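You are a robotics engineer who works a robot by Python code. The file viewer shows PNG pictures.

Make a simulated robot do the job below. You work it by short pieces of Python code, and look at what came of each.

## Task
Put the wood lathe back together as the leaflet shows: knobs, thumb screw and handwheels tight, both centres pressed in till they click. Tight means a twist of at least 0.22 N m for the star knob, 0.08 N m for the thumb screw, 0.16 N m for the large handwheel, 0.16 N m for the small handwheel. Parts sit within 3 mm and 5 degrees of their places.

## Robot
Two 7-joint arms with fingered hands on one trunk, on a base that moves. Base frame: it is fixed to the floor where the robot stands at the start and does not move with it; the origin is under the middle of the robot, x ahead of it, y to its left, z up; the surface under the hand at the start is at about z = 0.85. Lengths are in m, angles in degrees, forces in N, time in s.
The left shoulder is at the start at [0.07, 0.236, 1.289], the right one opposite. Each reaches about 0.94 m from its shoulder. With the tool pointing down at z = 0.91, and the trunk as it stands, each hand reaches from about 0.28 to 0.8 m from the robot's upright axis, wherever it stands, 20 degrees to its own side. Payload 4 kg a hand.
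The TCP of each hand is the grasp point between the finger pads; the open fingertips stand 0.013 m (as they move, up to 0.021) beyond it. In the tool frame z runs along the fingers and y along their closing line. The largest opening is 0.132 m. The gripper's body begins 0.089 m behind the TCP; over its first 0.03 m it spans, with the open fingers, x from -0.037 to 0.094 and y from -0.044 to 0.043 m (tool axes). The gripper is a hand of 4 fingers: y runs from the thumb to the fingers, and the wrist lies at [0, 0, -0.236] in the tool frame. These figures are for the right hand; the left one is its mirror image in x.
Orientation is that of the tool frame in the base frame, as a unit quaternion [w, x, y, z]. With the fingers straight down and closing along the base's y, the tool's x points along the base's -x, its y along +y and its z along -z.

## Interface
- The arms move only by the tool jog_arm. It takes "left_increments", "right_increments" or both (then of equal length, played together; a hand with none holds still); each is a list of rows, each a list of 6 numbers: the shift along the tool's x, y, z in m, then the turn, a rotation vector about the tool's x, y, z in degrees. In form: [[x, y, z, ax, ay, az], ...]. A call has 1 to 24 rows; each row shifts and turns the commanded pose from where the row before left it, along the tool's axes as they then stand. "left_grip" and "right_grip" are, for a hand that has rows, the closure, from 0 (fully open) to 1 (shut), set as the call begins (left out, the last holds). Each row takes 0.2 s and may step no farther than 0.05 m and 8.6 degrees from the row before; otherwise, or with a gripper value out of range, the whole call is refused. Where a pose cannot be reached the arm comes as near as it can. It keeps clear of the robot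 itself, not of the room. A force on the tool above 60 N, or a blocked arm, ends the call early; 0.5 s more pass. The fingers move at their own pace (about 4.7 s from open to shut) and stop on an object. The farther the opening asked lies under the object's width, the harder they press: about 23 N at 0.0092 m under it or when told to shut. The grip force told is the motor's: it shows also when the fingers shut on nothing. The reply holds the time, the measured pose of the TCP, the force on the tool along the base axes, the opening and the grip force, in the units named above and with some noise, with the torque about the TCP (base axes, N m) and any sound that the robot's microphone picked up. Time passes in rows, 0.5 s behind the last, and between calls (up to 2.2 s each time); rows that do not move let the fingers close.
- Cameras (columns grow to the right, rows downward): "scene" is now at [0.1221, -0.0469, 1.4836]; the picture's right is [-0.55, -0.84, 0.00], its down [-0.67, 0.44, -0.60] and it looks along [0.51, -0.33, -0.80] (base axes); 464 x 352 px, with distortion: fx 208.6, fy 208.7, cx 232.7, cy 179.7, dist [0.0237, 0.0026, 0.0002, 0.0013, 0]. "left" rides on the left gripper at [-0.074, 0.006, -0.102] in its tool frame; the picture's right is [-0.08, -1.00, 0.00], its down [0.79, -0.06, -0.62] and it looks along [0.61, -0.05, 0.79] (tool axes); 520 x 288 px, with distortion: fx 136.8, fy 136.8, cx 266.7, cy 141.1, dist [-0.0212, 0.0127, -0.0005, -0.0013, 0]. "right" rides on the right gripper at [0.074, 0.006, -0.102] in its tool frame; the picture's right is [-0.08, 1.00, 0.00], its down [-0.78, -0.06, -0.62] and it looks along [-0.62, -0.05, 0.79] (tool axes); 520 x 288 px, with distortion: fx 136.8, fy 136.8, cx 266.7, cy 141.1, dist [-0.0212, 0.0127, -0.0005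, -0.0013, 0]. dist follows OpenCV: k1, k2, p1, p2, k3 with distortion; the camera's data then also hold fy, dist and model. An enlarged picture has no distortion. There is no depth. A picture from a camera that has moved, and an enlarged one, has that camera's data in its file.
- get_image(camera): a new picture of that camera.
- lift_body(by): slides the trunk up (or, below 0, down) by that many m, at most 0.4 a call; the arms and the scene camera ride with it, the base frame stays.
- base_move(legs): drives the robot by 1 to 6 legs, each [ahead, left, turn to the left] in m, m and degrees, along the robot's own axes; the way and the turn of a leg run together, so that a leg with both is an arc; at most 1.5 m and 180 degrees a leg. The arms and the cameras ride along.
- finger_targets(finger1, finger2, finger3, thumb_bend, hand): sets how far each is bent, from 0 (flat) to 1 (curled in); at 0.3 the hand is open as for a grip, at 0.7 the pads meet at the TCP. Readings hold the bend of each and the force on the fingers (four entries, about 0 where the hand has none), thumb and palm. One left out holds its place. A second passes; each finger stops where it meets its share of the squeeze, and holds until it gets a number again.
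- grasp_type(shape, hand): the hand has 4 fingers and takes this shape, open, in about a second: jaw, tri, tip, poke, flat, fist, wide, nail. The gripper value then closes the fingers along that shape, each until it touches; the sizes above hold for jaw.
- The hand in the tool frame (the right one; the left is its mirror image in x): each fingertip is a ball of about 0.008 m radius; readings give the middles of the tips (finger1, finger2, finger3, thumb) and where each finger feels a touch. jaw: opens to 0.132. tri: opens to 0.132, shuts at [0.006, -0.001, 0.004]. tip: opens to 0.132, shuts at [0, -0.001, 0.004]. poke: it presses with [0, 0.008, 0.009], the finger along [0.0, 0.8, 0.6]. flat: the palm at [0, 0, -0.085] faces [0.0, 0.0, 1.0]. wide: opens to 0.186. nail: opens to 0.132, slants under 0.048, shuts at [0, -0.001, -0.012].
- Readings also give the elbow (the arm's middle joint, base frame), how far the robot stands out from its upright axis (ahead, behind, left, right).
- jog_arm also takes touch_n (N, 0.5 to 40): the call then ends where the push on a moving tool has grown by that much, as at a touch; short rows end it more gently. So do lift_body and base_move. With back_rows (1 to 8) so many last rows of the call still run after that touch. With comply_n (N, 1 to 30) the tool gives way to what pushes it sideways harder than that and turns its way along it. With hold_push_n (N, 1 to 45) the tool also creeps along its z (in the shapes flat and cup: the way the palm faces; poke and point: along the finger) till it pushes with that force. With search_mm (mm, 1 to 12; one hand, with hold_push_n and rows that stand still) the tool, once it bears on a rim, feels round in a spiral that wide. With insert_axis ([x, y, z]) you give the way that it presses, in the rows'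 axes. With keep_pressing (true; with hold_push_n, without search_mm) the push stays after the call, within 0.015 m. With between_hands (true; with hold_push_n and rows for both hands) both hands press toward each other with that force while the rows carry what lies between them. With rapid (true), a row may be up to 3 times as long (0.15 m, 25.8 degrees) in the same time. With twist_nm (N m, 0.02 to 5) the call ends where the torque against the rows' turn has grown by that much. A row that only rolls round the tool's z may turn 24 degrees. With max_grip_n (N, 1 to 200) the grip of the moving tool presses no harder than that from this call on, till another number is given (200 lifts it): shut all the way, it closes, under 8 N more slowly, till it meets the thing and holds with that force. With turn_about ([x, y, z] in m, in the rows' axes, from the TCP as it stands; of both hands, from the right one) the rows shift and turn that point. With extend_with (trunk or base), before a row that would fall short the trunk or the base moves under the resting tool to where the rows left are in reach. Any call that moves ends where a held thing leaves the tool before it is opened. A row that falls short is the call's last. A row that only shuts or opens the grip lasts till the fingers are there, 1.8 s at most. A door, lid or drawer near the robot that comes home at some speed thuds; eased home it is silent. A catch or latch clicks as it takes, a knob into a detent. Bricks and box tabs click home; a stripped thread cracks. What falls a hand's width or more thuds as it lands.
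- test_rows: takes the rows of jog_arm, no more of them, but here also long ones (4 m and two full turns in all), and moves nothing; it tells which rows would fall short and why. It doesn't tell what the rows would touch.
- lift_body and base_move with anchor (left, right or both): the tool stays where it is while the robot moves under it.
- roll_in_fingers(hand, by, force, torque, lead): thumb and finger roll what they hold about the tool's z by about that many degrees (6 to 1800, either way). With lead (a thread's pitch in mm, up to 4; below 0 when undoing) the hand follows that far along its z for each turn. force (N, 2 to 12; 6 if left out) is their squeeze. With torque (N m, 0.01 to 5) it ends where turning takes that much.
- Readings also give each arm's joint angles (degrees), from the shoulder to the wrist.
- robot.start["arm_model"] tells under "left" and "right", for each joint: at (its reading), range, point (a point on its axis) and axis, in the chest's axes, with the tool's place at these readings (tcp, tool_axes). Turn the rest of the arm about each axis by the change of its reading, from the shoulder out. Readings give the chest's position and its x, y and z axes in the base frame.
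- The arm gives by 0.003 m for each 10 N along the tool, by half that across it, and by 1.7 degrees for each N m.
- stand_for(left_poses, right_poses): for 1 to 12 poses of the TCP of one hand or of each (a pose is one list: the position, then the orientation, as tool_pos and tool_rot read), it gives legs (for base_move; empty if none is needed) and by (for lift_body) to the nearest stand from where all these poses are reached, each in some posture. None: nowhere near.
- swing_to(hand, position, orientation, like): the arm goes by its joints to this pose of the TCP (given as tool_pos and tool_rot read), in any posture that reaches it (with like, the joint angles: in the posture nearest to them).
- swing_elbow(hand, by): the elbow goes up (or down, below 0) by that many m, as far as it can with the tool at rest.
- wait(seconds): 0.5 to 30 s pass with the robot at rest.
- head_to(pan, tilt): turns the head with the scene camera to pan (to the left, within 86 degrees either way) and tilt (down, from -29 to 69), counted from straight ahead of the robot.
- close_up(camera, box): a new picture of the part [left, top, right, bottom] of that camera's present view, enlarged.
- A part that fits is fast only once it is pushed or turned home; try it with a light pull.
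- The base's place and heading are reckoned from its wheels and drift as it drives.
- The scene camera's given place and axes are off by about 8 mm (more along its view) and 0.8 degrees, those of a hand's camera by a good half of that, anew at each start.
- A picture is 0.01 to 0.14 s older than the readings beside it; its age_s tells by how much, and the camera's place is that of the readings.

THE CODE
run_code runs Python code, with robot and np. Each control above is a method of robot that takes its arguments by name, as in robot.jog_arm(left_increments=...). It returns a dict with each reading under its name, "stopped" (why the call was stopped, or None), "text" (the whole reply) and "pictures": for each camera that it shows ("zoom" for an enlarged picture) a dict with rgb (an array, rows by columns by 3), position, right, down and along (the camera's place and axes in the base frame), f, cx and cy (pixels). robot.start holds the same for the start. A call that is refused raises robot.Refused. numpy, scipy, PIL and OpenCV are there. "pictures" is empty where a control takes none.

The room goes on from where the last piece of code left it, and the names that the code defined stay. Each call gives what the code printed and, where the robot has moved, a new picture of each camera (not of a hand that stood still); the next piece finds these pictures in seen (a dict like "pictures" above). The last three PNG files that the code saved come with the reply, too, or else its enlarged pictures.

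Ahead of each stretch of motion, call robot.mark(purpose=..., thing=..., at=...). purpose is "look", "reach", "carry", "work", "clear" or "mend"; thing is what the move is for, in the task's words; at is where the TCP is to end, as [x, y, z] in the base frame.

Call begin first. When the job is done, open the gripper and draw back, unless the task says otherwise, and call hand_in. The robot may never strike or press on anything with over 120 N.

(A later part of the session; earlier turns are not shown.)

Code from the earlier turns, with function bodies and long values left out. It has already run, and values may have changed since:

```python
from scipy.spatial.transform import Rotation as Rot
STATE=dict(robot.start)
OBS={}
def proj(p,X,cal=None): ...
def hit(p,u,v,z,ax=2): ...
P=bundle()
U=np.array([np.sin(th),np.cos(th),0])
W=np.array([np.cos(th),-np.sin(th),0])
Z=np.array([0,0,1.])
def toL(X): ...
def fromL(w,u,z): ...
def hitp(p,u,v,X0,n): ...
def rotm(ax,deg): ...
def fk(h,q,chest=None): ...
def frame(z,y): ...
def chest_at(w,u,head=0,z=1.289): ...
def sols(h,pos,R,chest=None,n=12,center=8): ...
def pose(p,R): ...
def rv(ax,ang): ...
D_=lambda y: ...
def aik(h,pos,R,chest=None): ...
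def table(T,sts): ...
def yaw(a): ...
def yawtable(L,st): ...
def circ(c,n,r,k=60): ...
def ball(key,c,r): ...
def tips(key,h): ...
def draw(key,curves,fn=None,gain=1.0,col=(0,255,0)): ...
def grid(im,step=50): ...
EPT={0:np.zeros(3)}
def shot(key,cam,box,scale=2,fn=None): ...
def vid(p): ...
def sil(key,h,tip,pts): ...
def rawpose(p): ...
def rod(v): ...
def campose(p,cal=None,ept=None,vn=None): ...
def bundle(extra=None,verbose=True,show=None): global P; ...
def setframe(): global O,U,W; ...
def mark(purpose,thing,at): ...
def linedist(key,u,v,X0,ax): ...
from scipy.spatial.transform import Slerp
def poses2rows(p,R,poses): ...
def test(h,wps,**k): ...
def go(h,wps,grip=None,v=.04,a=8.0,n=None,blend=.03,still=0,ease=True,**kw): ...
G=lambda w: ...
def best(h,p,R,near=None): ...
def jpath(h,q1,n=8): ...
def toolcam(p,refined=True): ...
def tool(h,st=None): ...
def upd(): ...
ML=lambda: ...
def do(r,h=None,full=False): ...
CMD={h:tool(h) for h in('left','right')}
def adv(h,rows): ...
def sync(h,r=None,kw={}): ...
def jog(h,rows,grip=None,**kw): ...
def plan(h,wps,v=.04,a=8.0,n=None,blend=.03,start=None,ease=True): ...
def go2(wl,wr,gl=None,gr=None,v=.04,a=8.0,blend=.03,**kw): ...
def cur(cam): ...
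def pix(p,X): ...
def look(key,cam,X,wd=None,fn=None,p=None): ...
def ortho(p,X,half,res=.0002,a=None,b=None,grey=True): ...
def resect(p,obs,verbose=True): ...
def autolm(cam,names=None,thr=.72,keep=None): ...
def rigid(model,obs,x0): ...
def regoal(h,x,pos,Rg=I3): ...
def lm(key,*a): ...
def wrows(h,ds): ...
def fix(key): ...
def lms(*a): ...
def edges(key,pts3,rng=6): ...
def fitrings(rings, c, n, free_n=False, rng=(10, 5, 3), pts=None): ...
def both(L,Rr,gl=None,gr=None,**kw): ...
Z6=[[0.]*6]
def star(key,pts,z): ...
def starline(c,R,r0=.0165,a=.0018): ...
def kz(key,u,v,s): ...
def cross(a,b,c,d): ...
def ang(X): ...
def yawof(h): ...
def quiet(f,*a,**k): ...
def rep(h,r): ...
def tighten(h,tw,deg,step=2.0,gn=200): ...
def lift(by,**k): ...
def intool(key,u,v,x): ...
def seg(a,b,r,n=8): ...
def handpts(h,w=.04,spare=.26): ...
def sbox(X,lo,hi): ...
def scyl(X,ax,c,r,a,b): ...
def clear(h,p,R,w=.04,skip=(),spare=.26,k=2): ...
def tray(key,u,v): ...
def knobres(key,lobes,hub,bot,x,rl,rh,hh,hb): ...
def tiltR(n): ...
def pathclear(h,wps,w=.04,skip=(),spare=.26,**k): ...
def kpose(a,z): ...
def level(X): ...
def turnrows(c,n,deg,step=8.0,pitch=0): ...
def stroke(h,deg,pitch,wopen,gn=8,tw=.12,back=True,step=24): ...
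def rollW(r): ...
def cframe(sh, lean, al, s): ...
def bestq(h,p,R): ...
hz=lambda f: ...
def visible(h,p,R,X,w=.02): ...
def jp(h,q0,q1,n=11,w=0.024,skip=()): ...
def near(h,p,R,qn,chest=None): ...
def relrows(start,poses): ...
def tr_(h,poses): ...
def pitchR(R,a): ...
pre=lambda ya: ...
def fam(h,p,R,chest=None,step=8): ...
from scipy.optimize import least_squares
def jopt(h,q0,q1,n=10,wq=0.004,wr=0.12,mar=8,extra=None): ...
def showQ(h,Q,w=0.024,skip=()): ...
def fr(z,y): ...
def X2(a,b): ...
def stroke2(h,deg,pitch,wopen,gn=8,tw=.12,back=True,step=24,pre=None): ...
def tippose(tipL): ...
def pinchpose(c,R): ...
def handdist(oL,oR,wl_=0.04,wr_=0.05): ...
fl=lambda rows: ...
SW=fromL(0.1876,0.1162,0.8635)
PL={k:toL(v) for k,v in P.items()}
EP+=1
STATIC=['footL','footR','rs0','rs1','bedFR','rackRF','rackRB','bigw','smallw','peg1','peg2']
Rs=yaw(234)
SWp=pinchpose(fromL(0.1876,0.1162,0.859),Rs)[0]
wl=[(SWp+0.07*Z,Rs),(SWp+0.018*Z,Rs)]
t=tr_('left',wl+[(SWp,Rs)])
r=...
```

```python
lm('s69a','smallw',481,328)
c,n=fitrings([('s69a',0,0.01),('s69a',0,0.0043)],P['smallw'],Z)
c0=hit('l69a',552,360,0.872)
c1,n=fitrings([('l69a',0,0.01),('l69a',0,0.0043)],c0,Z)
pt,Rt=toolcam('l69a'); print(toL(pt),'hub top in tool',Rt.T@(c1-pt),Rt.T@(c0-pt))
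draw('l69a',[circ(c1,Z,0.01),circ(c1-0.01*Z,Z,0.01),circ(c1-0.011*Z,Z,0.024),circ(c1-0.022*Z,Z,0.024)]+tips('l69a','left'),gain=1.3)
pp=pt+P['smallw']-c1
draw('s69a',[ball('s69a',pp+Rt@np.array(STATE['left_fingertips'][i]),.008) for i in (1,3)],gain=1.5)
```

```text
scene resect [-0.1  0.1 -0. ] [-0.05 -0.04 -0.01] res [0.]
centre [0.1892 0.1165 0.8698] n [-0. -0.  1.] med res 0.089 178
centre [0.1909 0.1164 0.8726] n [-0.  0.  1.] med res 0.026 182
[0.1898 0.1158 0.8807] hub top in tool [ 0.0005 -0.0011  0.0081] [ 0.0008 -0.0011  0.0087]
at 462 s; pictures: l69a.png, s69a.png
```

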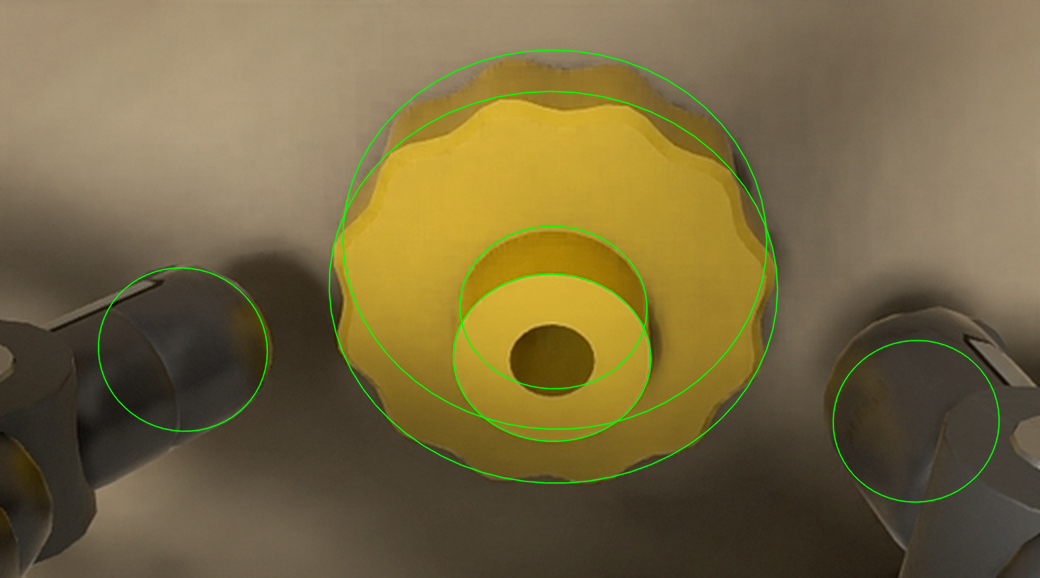

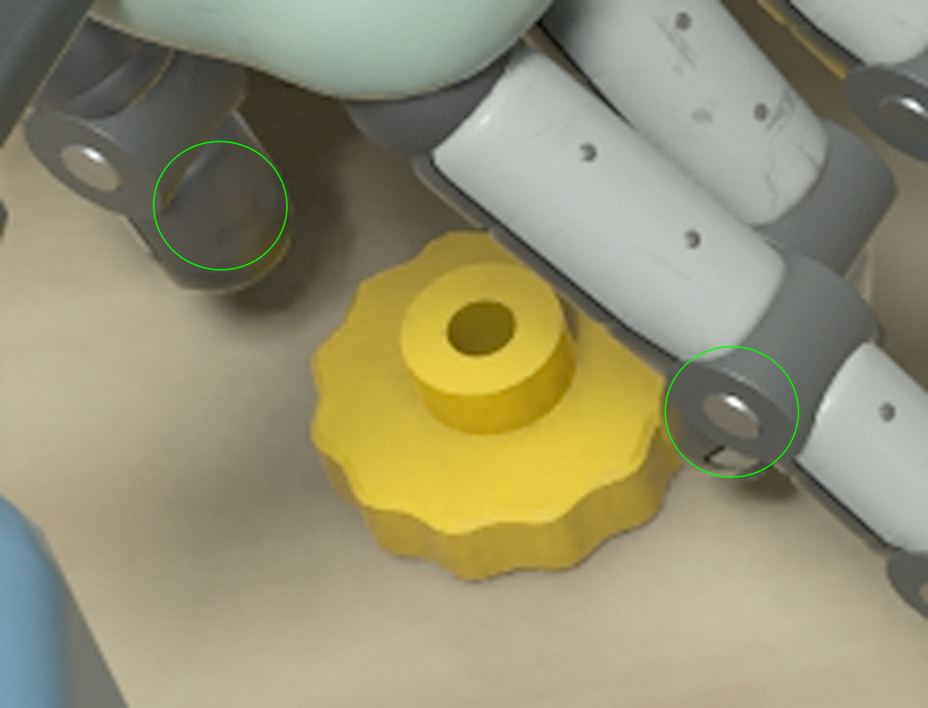

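```python
CMD['left']=(pp,Rs); Rs=yaw(236.5)
tg=pp+0.0007*Rt[:,0]-0.0003*Rt[:,1]
rows=plan('left',[(tg-0.010*Z,Rs)],n=2)[0]+[[0,0,0.003,0,0,0],[0,0,0.002,0,0,0],[0,0,0.0015,0,0,0],[0,0,0.001,0,0,0]]
r=jog('left',rows,touch_n=2.5,grip=G(0.052)); rep('left',r)
look('l70a','left',SWp,100)
c0=hit('l70a',*proj('l70a',P['smallw']),0.872); print(proj('l70a',P['smallw']))
```

```text
t 463.2 stopped: None ['left_touch: [-, [0.0003, 0.0335, 0.014], -, -]', "left joints allow a turn about the tool's z of: [220.0, -150.0]"]
  left L [0.1897 0.1166 0.8645] z [ 0.002  0.007 -1.   ] y [-0.551 -0.835 -0.007] F [-0.6 -0.5  0.7] M [-0.02  0.03  0.01] w 0.0526 g 0.1 [0.0, 1.4, 0.0, 0.1, 0.0, 0.0] q [  94   26 -125   81  -58    8   36]
463.2 L [0.1897 0.1166 0.8645] Ftool [-0.2  0.7 -0.7] Mz -0.01 w 0.0526 [0.0, 1.4, 0.0, 0.1, 0.0, 0.0] q7 36.1  []
[532.62   349.2564]
at 463 s; pictures: scene, left, l70a.png
```

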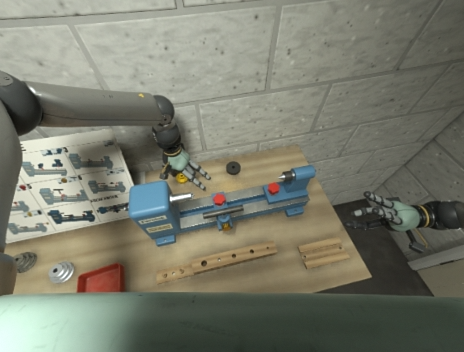

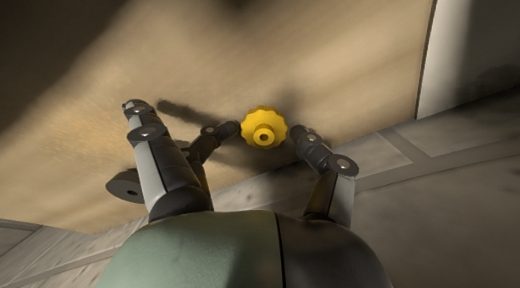

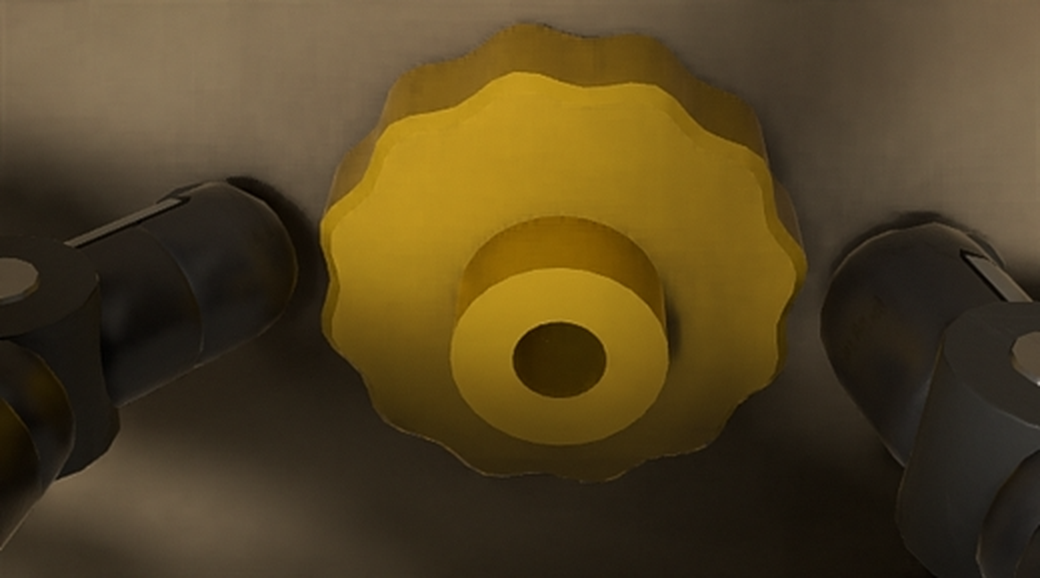

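```python
r=jog('left',Z6*2,grip=1,max_grip_n=12); rep('left',r)
look('l71a','left',SWp,100)
HO=fromL(-0.06,-0.15,1.19); RhL=frame(-U,Z); RhR=frame(U,-W)
pl=CMD['left'][0]
wl=[(pl+0.04*Z-0.003*W,Rs),(fromL(0.15,0.06,1.06),Slerp([0,1],Rot.from_matrix([Rs,RhL]))(0.2).as_matrix()),(HO,RhL)]
wr=[(fromL(-0.13,-0.31,1.12),Slerp([0,1],Rot.from_matrix([CMD['right'][1],RhR]))(0.5).as_matrix()),(HO-0.045*U,RhR)]
pathclear('left',wl,0.045,skip=('table',)); pathclear('right',wr,0.058)
LL,oL=plan('left',wl,n=18); RR,oR=plan('right',wr,n=18); print(handdist(oL,oR,0.045,0.058))
print(robot.test_rows(left_increments=fl(LL+Z6),right_increments=fl(RR+[[0,0,0.035,0,0,0]]))['text'][:300])
```

```text
t 464.7 stopped: None ['left_mean force: [-0.1, -0.26, 1.39]', 'left_touch: [-, [-0.0014, 0.0232, 0.0057], -, [-0.0002, -0.0234, 0.0022]]', 'right_mean force: [0.03, 0.02, 0.0]', "left joints allow a turn about the tool's z of: [220.0, -150.0]"]
  left L [0.1897 0.1167 0.8642] z [ 0.001  0.007 -1.   ] y [-0.55  -0.835 -0.006] F [0.1 0.  1.7] M [-0.02  0.04  0.01] w 0.0426 g 12.0 [0.0, 12.2, 0.0, 0.0, 10.9, 0.1] q [  94   26 -125   81  -58    8   36]
464.7 L [0.1897 0.1167 0.8642] Ftool [ 0.1 -0.1 -1.7] Mz -0.01 w 0.0426 [0.0, 12.2, 0.0, 0.0, 10.9, 0.1] q7 36.1  []
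least clearance (20, 'wall') row 1 of 16
least clearance (70, 'barrel') row 13 of 13
[453 437 418 398 380 362 340 313 284 254 222 188 156 129  98  66  45  40]
every row is in reach
left fingertips at the last pose, as now bent (base frame): [[0.442, -0.456, 1.278], [0.465, -0.464, 1.219], [0.488, -0.459, 1.28], [0.465, -0.461, 1.16]]
right fingertips at the last pose, as now bent (base frame): [[0.36, -0.472, 1.168], [0.427, -0.461, 1.191], [0.363, -0.47,
at 465 s; pictures: scene, left, l71a.png
```

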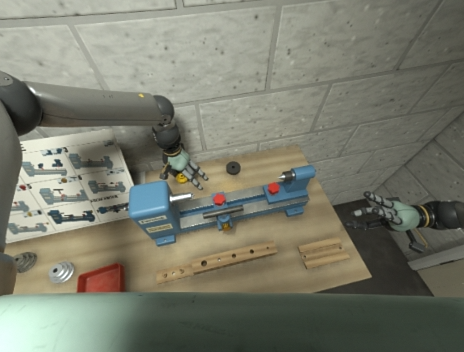

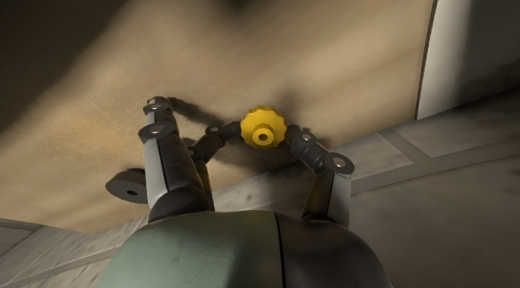

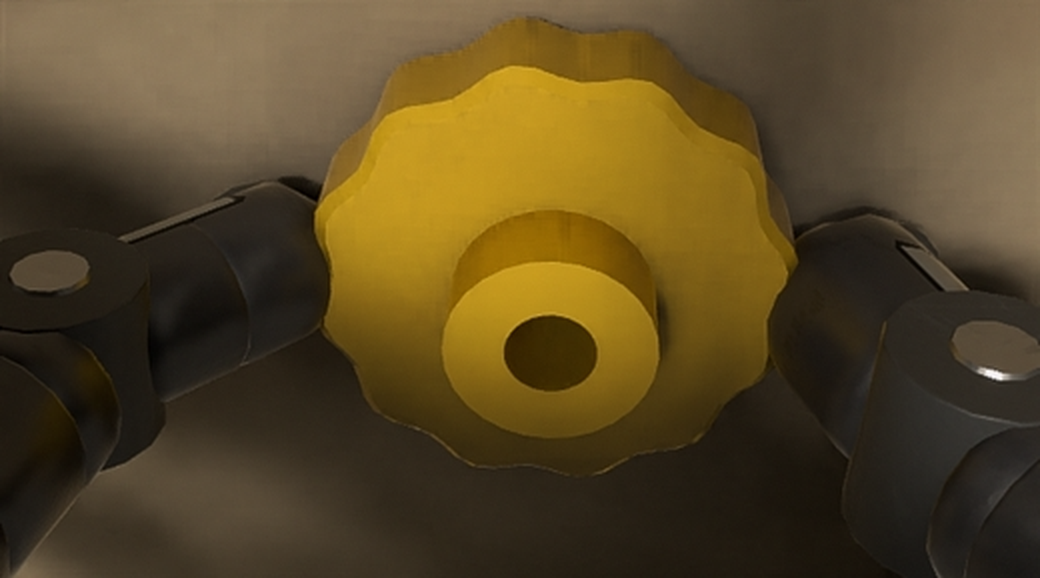

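```python
mark('carry','small handwheel',HO)
r=go('left',[(pl+0.025*Z,Rs)],n=4); rep('left',r)
look('l72a','left',CMD['left'][0],100)
```

```text
t 465.8 stopped: None ['left_touch: [-, [-0.0011, 0.0246, 0.0045], -, [0.0002, -0.0226, 0.0031]]', "left joints allow a turn about the tool's z of: [220.0, -150.0]"]
  left L [0.1894 0.1164 0.8886] z [ 0.     0.006 -1.   ] y [-0.55  -0.835 -0.005] F [-0.   0.4 -0.6] M [ 0.   -0.01 -0.03] w 0.0426 g 11.9 [0.1, 10.7, 0.0, 0.0, 10.9, 0.0] q [  96   27 -124   83  -60    8   37]
465.8 L [0.1894 0.1164 0.8886] Ftool [-0.2 -0.3  0.6] Mz 0.03 w 0.0426 [0.1, 10.7, 0.0, 0.0, 10.9, 0.0] q7 36.6  []
at 466 s; pictures: scene, left, l72a.png
```

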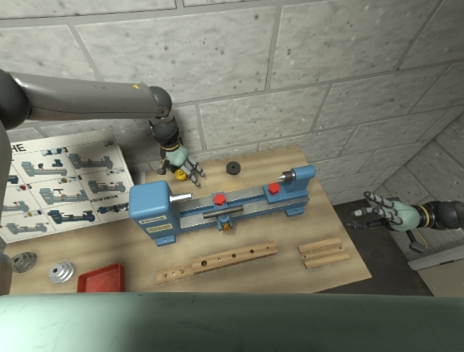

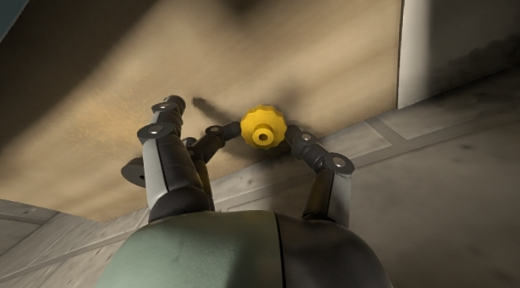

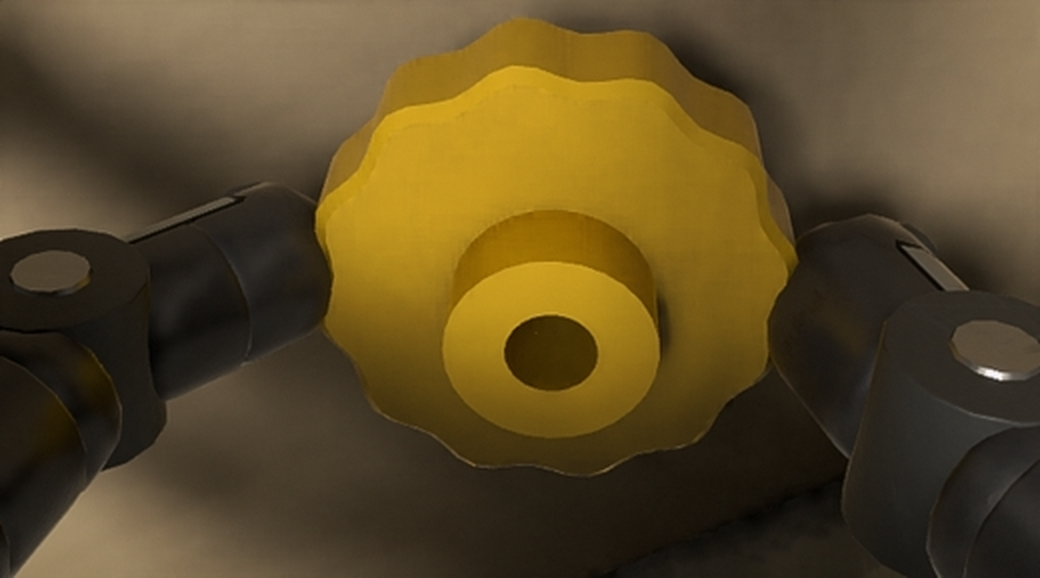

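```python
wl=[(fromL(0.175,0.105,0.96),Rs),(fromL(0.14,0.05,1.07),Slerp([0,1],Rot.from_matrix([Rs,RhL]))(0.2).as_matrix()),(HO,RhL)]
wr[-1]=(HO-0.042*U,RhR)
pathclear('left',wl,0.045)
LL,oL=plan('left',wl,n=18); RR,oR=plan('right',wr,n=18); print(handdist(oL,oR,0.045,0.058))
r=both(LL+Z6,RR+Z6)
X=HO-0.012*U
look('s73a','scene',X,50); look('l73a','left',X,120); look('r73a','right',X,120)
```

```text
least clearance (21, 'wall') row 1 of 16
[448 433 414 392 371 350 327 302 274 245 214 181 151 125  93  63  43  39]
t 470.0 stopped: None ['left_touch: [-, [-0.0001, 0.0236, 0.005], -, [-0.0007, -0.0227, 0.0021]]', "left joints allow a turn about the tool's z of: [240.0, -110.0]", "right joints allow a turn about the tool's z of: [200.0, -150.0]"]
  left L [-0.0578 -0.15    1.1922] z [ 0.    -1.    -0.003] y [-0.005 -0.003  1.   ] F [ 0.2 -0.5 -0.7] M [0.02 0.   0.02] w 0.0426 g 12.2 [0.0, 10.4, 0.0, 0.0, 11.0, 0.0] q [ 67  48 -95 136   9  -9  63]
  right L [-0.058  -0.1923  1.1889] z [ 0.001  1.    -0.001] y [-1.     0.001  0.001] F [-1.  -0.3  0.3] M [0.02 0.01 0.02] w 0.0579 g 0.1 [0.1, 0.0, 0.1, 0.0, 0.0, 0.0] q [ 71  77 -86 114 -11  66 -26]
at 470 s; pictures: scene, right, left, s73a.png, l73a.png, r73a.png
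```

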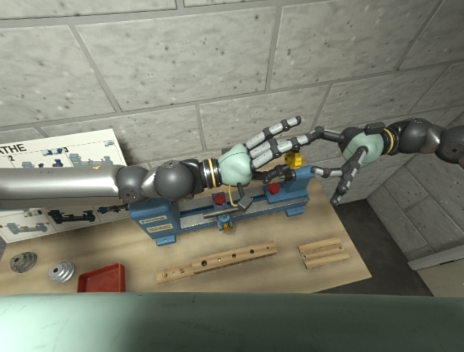

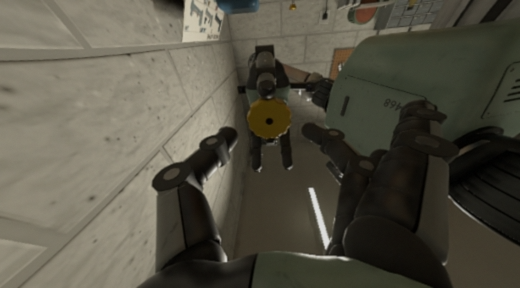

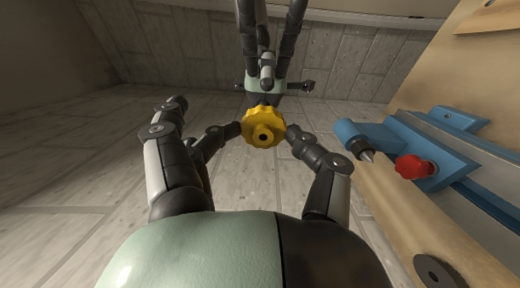

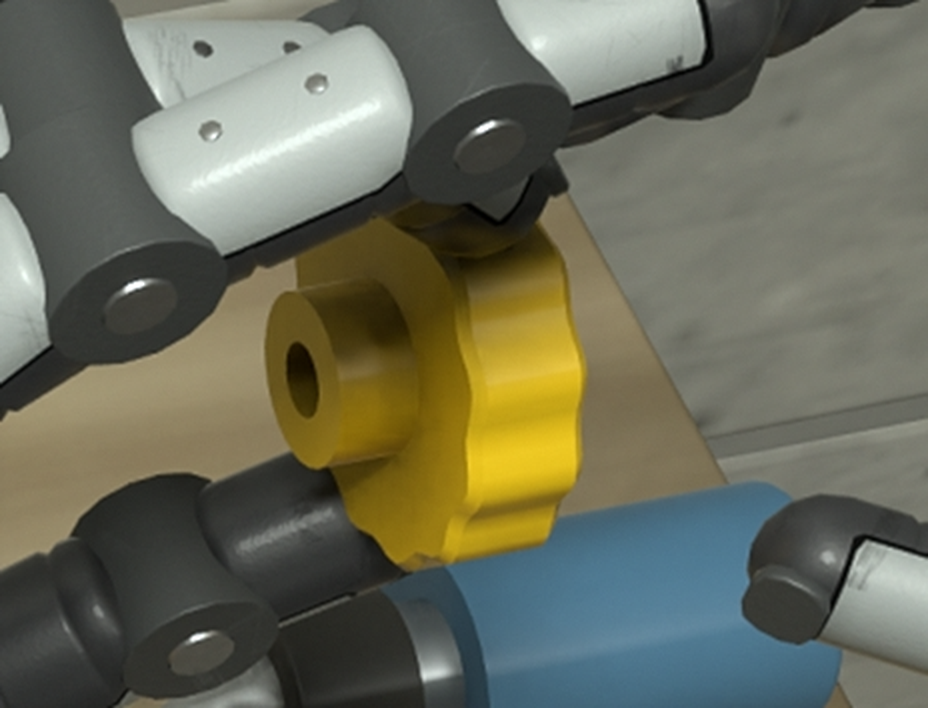

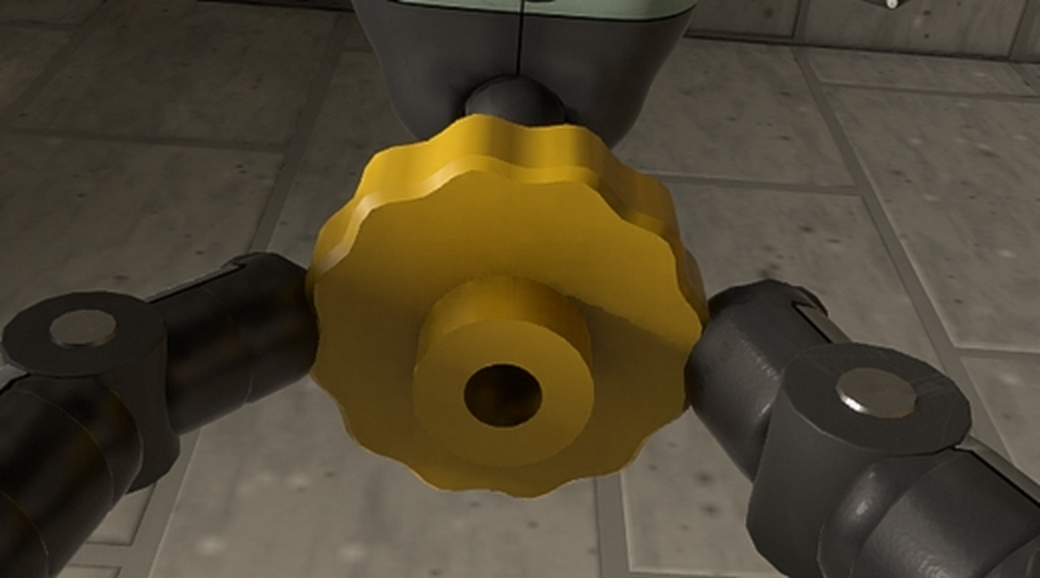

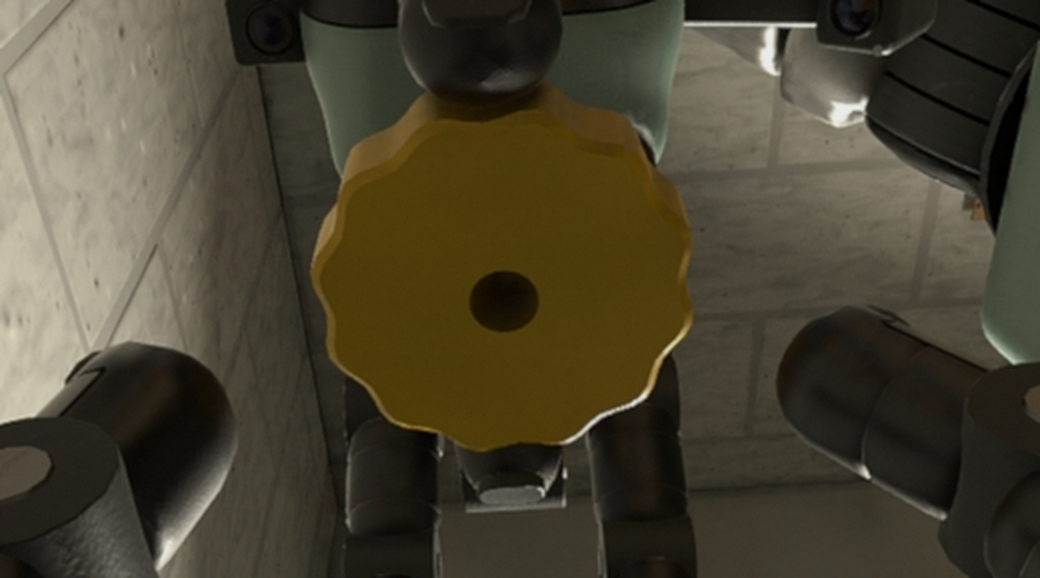

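```python
def wheelfit(key,hole,lobes,x0,rad=0.0238):
    pt,Rt=toolcam(key)
    def model(x):
        Rw=Rt@rod(x[3:]); c=pt+Rt@x[:3]
        return c,[c+Rw@np.array([rad*np.cos(a),rad*np.sin(a),0.001]) for a in np.radians(15+30*np.arange(12))]
    def res(x):
        c,Ls=model(x); pp=np.array([proj(key,l) for l in Ls]); r=list(3*(proj(key,c)-hole))
        for uv in lobes: r+=list(pp[np.argmin(np.linalg.norm(pp-uv,axis=1))]-uv)
        return np.array(r+list(np.degrees(x[3:5])*2))
    s=least_squares(res,np.array(x0,float),x_scale=0.001,loss='soft_l1',f_scale=2); print('flat centre in tool',s.x[:3],'rot',np.degrees(s.x[3:]).round(1),'rms',s.fun.std().round(1)); return s.x
x=wheelfit('r73a',(504,301),[(311,268),(330,358),(390,422),(478,451),(565,443),(643,402),(692,322),(545,108),(428,118),(345,180)],[0,0,0.028,0,0,0])
ptL,RtL=toolcam('l73a'); ptR,RtR=toolcam('r73a')
c1,n=fitrings([('l73a',0,0.01),('l73a',0,0.0043)],hitp('l73a',503,396,ptL-0.0078*RtL[:,2],RtL[:,2]),RtL[:,2])
print('by left',RtR.T@(c1+0.022*n-ptR))
hh=X2(('l73a',503,396),('s73a',303,380))
draw('r73a',tips('r73a','right'),gain=2)
```

```text
flat centre in tool [-0.0003 -0.0003  0.0276] rot [-0.1 -0.7 -2. ] rms 1.7
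centre [-0.0589 -0.1418  1.1918] n [ 0.0003 -1.     -0.0029] med res 0.031 177
by left [-0.003   0.0009  0.0285]
[-0.0589 -0.142   1.1918] gap [0.26 0.19 0.09]
at 470 s; pictures: r73a.png
```

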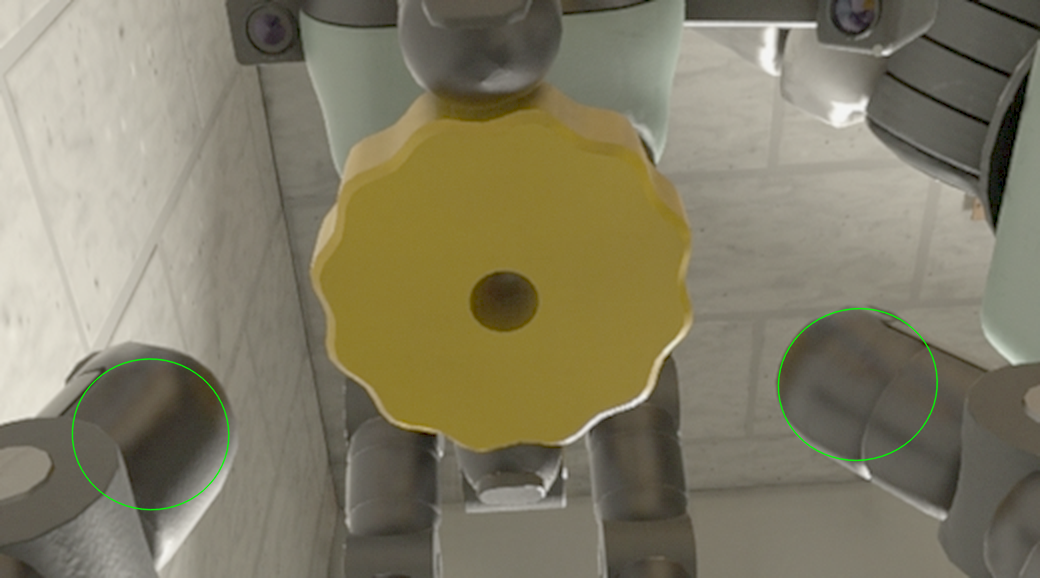

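```python
mark('reach','small handwheel',HO-0.012*U)
rows=[[-0.0003,0.0001,0.007,0,0,-0.7],[-0.0003,0.0001,0.010,0,0,-0.7],[-0.0002,0.0001,0.008,0,0,-0.6],[0,0,0.005,0,0,0]]
r=jog('right',rows,grip=G(0.053),touch_n=3); rep('right',r)
look('l74a','left',X,120); look('r74a','right',X,120); look('s74a','scene',X,50)
```

```text
t 471.7 stopped: None ['left_touch: [-, [-0.0011, 0.0242, 0.0055], -, [0.0001, -0.0232, 0.0029]]', "right joints allow a turn about the tool's z of: [200.0, -150.0]"]
  right L [-0.06   -0.1619  1.1905] z [-0.002  1.     0.002] y [-0.999 -0.002 -0.034] F [0.2 0.5 0. ] M [0.02 0.02 0.02] w 0.0531 g 0.1 [0.1, 0.1, 0.0, 0.0, 0.0, 0.0] q [ 70  76 -86 117 -10  62 -27]
471.7 L [-0.06   -0.1619  1.1905] Ftool [ 0.  -0.3  0.5] Mz 0.022 w 0.0531 [0.1, 0.1, 0.0, 0.0, 0.0, 0.0] q7 -26.6  []
at 472 s; pictures: scene, right, l74a.png, r74a.png, s74a.png
```

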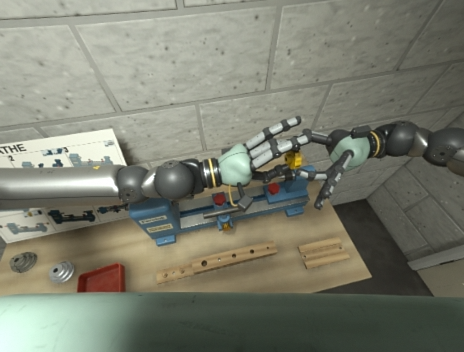

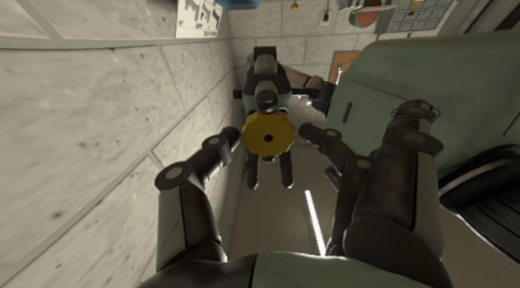

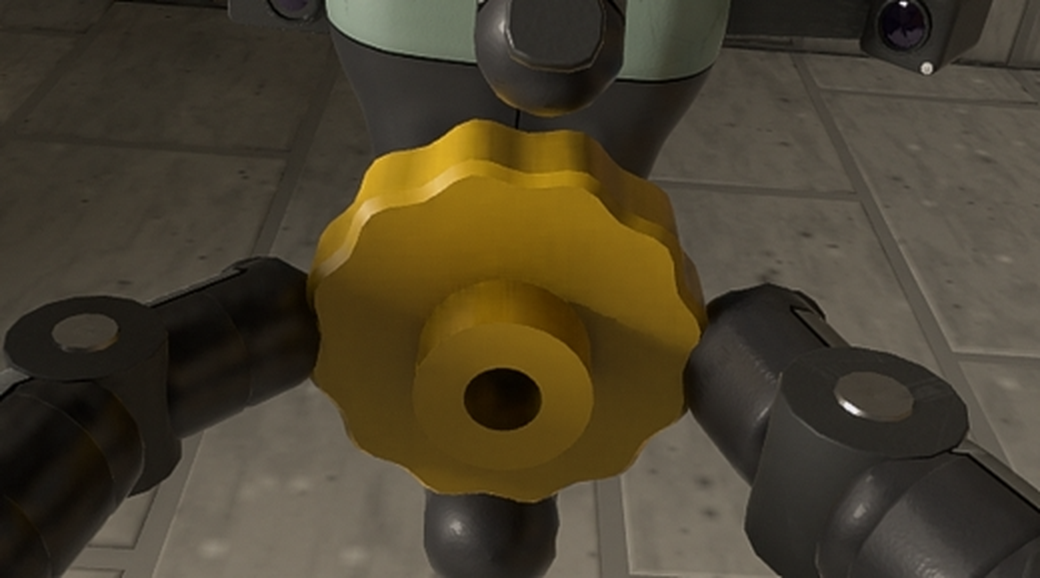

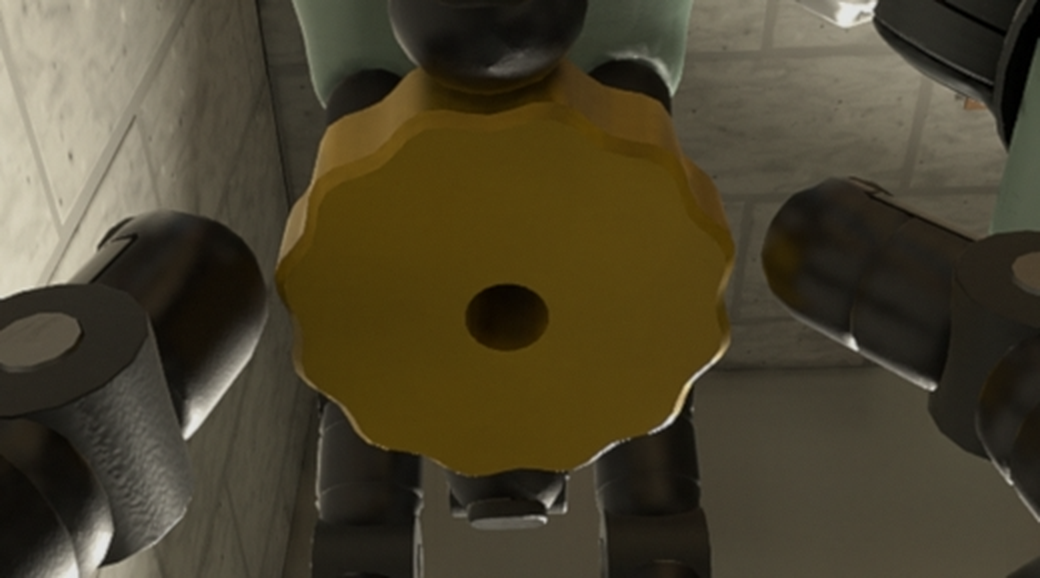

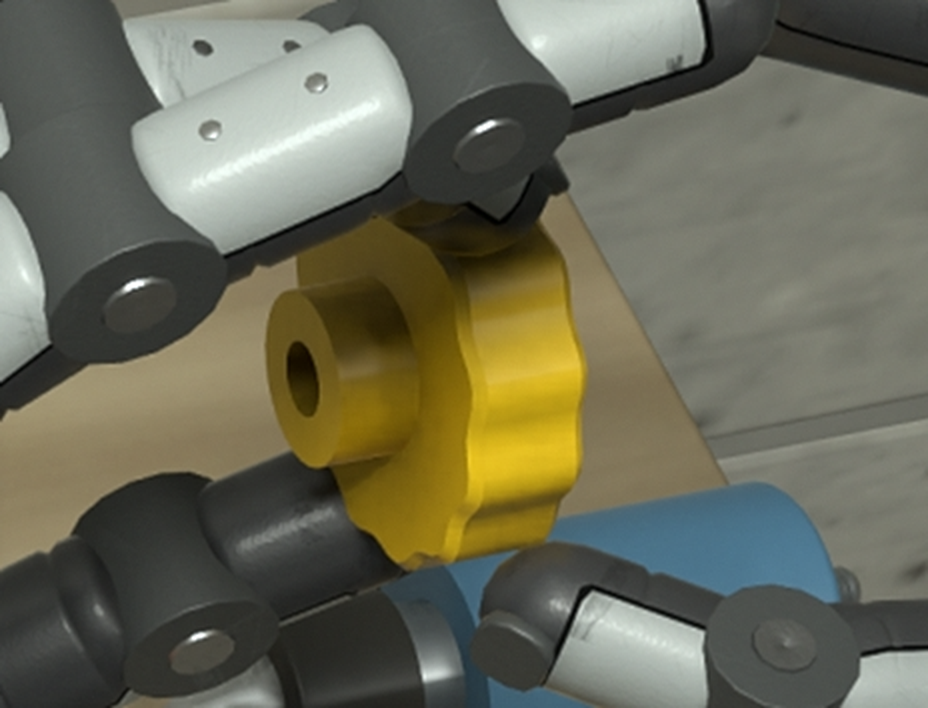

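```python
x=wheelfit('r74a',(507,318),[(277,273),(296,368),(366,443),(472,476),(575,468),(672,424),(730,340),(733,246),(676,160),(556,100),(420,110),(316,177)],[0,0,-0.002,0,0,0],rad=0.024)
r=jog('right',[[-0.0007,-0.0007,0,0,0,0]]+Z6*4,grip=1,max_grip_n=14); rep('right',r); rep('left',r)
look('r75a','right',X,120); look('l75a','left',X,120)
```

```text
flat centre in tool [-0.0009 -0.0015 -0.0017] rot [-0.7 -0.  -0.7] rms 2.3
t 473.5 stopped: None ['left_mean force: [-0.42, -0.16, 0.06]', 'left_touch: [-, [-0.0009, 0.0237, 0.0047], -, [-0.0006, -0.023, 0.0031]]', 'right_mean force: [-0.05, -0.1, 0.11]', 'right_touch: [-, [0.0016, 0.0229, 0.0057], -, [0.0003, -0.0239, 0.0035]]', "right joints allow a turn about the tool's z of: [200.0, -150.0]"]
  right L [-0.0593 -0.1609  1.1929] z [-0.001  1.     0.002] y [-0.999 -0.001 -0.033] F [ 0.2  0.4 -0.5] M [0.05 0.04 0.03] w 0.0424 g 14.3 [0.0, 12.1, 0.0, 0.0, 12.3, 0.0] q [ 70  76 -86 117 -10  62 -26]
473.5 L [-0.0593 -0.1609  1.1929] Ftool [ 0.5 -0.1  0.4] Mz 0.045 w 0.0424 [0.0, 12.1, 0.0, 0.0, 12.3, 0.0] q7 -26.3  []
473.5 L [-0.0577 -0.1502  1.1922] Ftool [ 0.  -0.3  0.4] Mz 0.009 w 0.0426 [0.1, 10.4, 0.0, 0.1, 10.9, 0.0] q7 63.1  []
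at 474 s; pictures: scene, right, r75a.png, l75a.png
```

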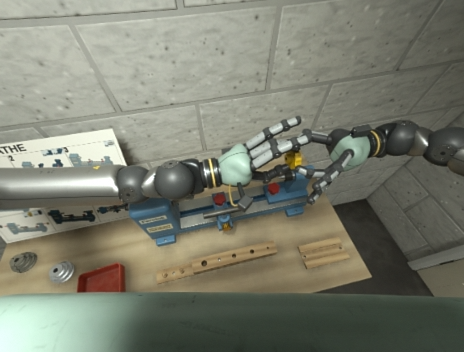

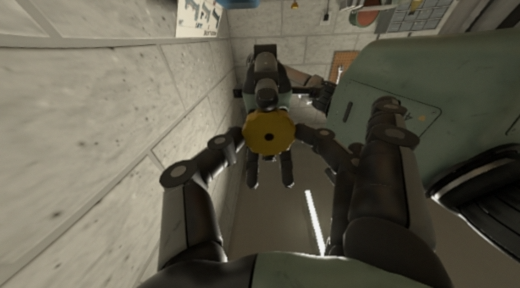

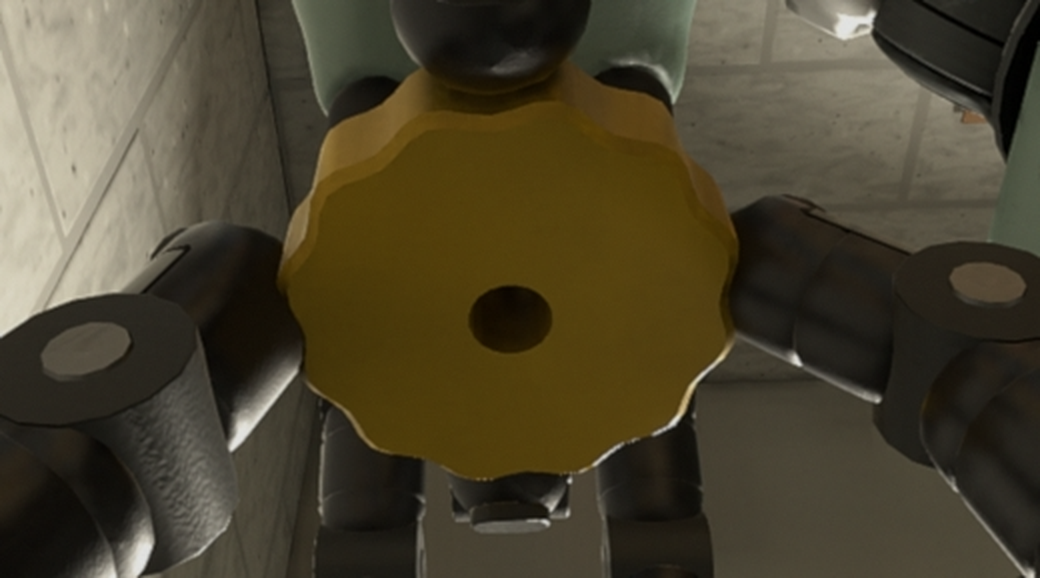

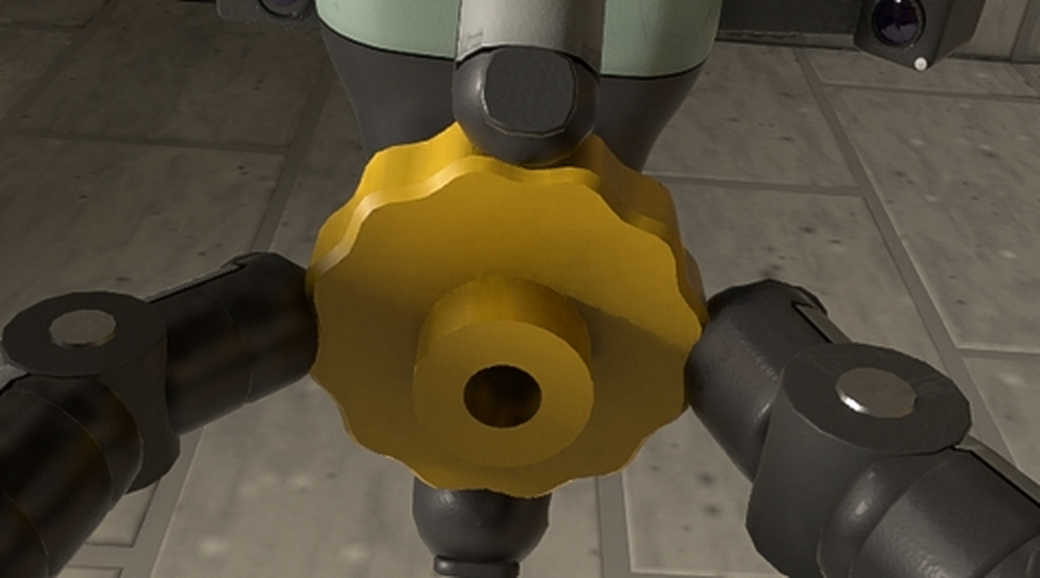

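```python
def sl(A,B,t): return Slerp([0,1],Rot.from_matrix([A,B]))(t).as_matrix()
RT=frame(U,-Z); PRt=fromL(0,-0.337,1.024)
pl,Rl_=CMD['left']; pr,Rr_=CMD['right']
Rb=yaw(225); BWp=pinchpose(fromL(0.1817,-0.0858,0.866),Rb)[0]
wl=[(pl+0.04*U,Rl_),(fromL(0.15,-0.09,1.06),sl(Rl_,Rb,0.85)),(BWp+0.09*Z,Rb),(BWp+0.03*Z,Rb)]
wr=[(pr-0.04*U,Rr_),(fromL(-0.03,-0.35,1.12),sl(Rr_,RT,0.55)),(PRt,RT)]
pathclear('left',wl,0.072); pathclear('right',wr,0.045)
LL,oL=plan('left',wl,n=19); RR,oR=plan('right',wr,n=19); print(handdist(oL,oR,0.06,0.045))
print(np.linalg.norm(np.array(LL)[:,3:],axis=1).max(),np.linalg.norm(np.array(LL)[:,:3],axis=1).max())
print(robot.test_rows(left_increments=fl(LL+[[0,0,0.03,0,0,0]]+Z6*2),right_increments=fl(RR+[[0,0,0.033,0,0,0],[0,0,0,0,0,145],[0,0,0,0,0,145]]))['text'][:300])
print([clear('right',fromL(0,-0.303,1.025),RT@rotm([0,0,1],a),0.056,k=1) for a in range(-30,330,30)])
```

```text
least clearance (30, 'wall') row 16 of 17
least clearance (39, 'column') row 13 of 13
[ 39  67  80  92 104 113 123 136 146 157 166 171 174 178 186 187 180 175 173]
6.918153186653738 0.03457279328431211
every row is in reach
left fingertips at the last pose, as now bent (base frame): [[0.637, -0.449, 0.868], [0.689, -0.436, 0.866], [0.666, -0.486, 0.867], [0.735, -0.399, 0.868]]
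right fingertips at the last pose, as now bent (base frame): [[0.6, -0.628, 1.016], [0.536, -0.616, 1.016], [0.579, -0.62
[[(5, 'column')], [(4, 'column')], [(5, 'column')], [(12, 'barrel')], [(12, 'barrel')], [(12, 'barrel')], [(5, 'column')], [(4, 'column')], [(5, 'column')], [(12, 'barrel')], [(12, 'barrel')], [(12, 'barrel')]]
at 474 s; pictures: scene
```

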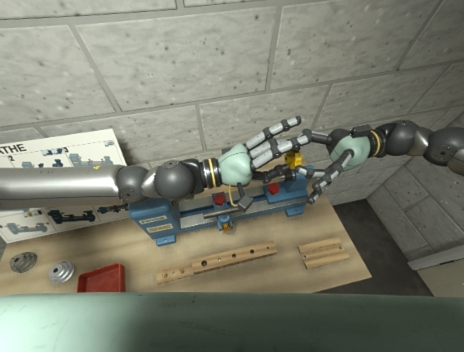

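```python
mark('carry','small handwheel',fromL(0,-0.308,1.025))
r=both(Z6*4+LL+Z6,Z6*4+RR+Z6,gl=G(0.072))
X=fromL(0,-0.31,1.025)
look('s76a','scene',X,40); look('r76a','right',X,120); look('l76a','left',P['bigw'],120)
print([(k,proj('r76a',fromL(*PL[k])).round(),proj('s76a',fromL(*PL[k])).round()) for k in ['tstud','bedBR','bedFR']],proj('l76a',P['bigw']))
```

```text
t 480.7 stopped: None ['right_touch: [-, [0.001, 0.0229, 0.0052], -, [-0.0005, -0.0248, 0.0031]]', "left joints allow a turn about the tool's z of: [220.0, -160.0]", "right joints allow a turn about the tool's z of: [360.0, -110.0]"]
  left L [ 0.185  -0.0866  0.9015] z [ 0.001  0.005 -1.   ] y [-0.704 -0.71  -0.004] F [-0.2  0.4 -0.2] M [ 0.02  0.05 -0.03] w 0.0712 g 0.1 [0.0, 0.1, 0.0, 0.0, 0.1, 0.1] q [  95   -5 -128   57  -59   24   35]
  right L [ 0.0027 -0.3378  1.0251] z [-0.002  1.    -0.   ] y [-0.003 -0.    -1.   ] F [ 0.  -1.1  0.1] M [-0.02  0.01 -0.03] w 0.0423 g 13.8 [0.1, 12.1, 0.0, 0.0, 12.3, 0.1] q [  65   58 -103   65   14   95 -113]
[('tstud', array([523., 234.]), array([364., 393.])), ('bedBR', array([1400., -205.]), array([-24., 567.])), ('bedFR', array([1176.,  430.]), array([ 232., 1087.]))] [528.3565 292.5584]
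at 481 s; pictures: scene, right, left, s76a.png, r76a.png, l76a.png
```

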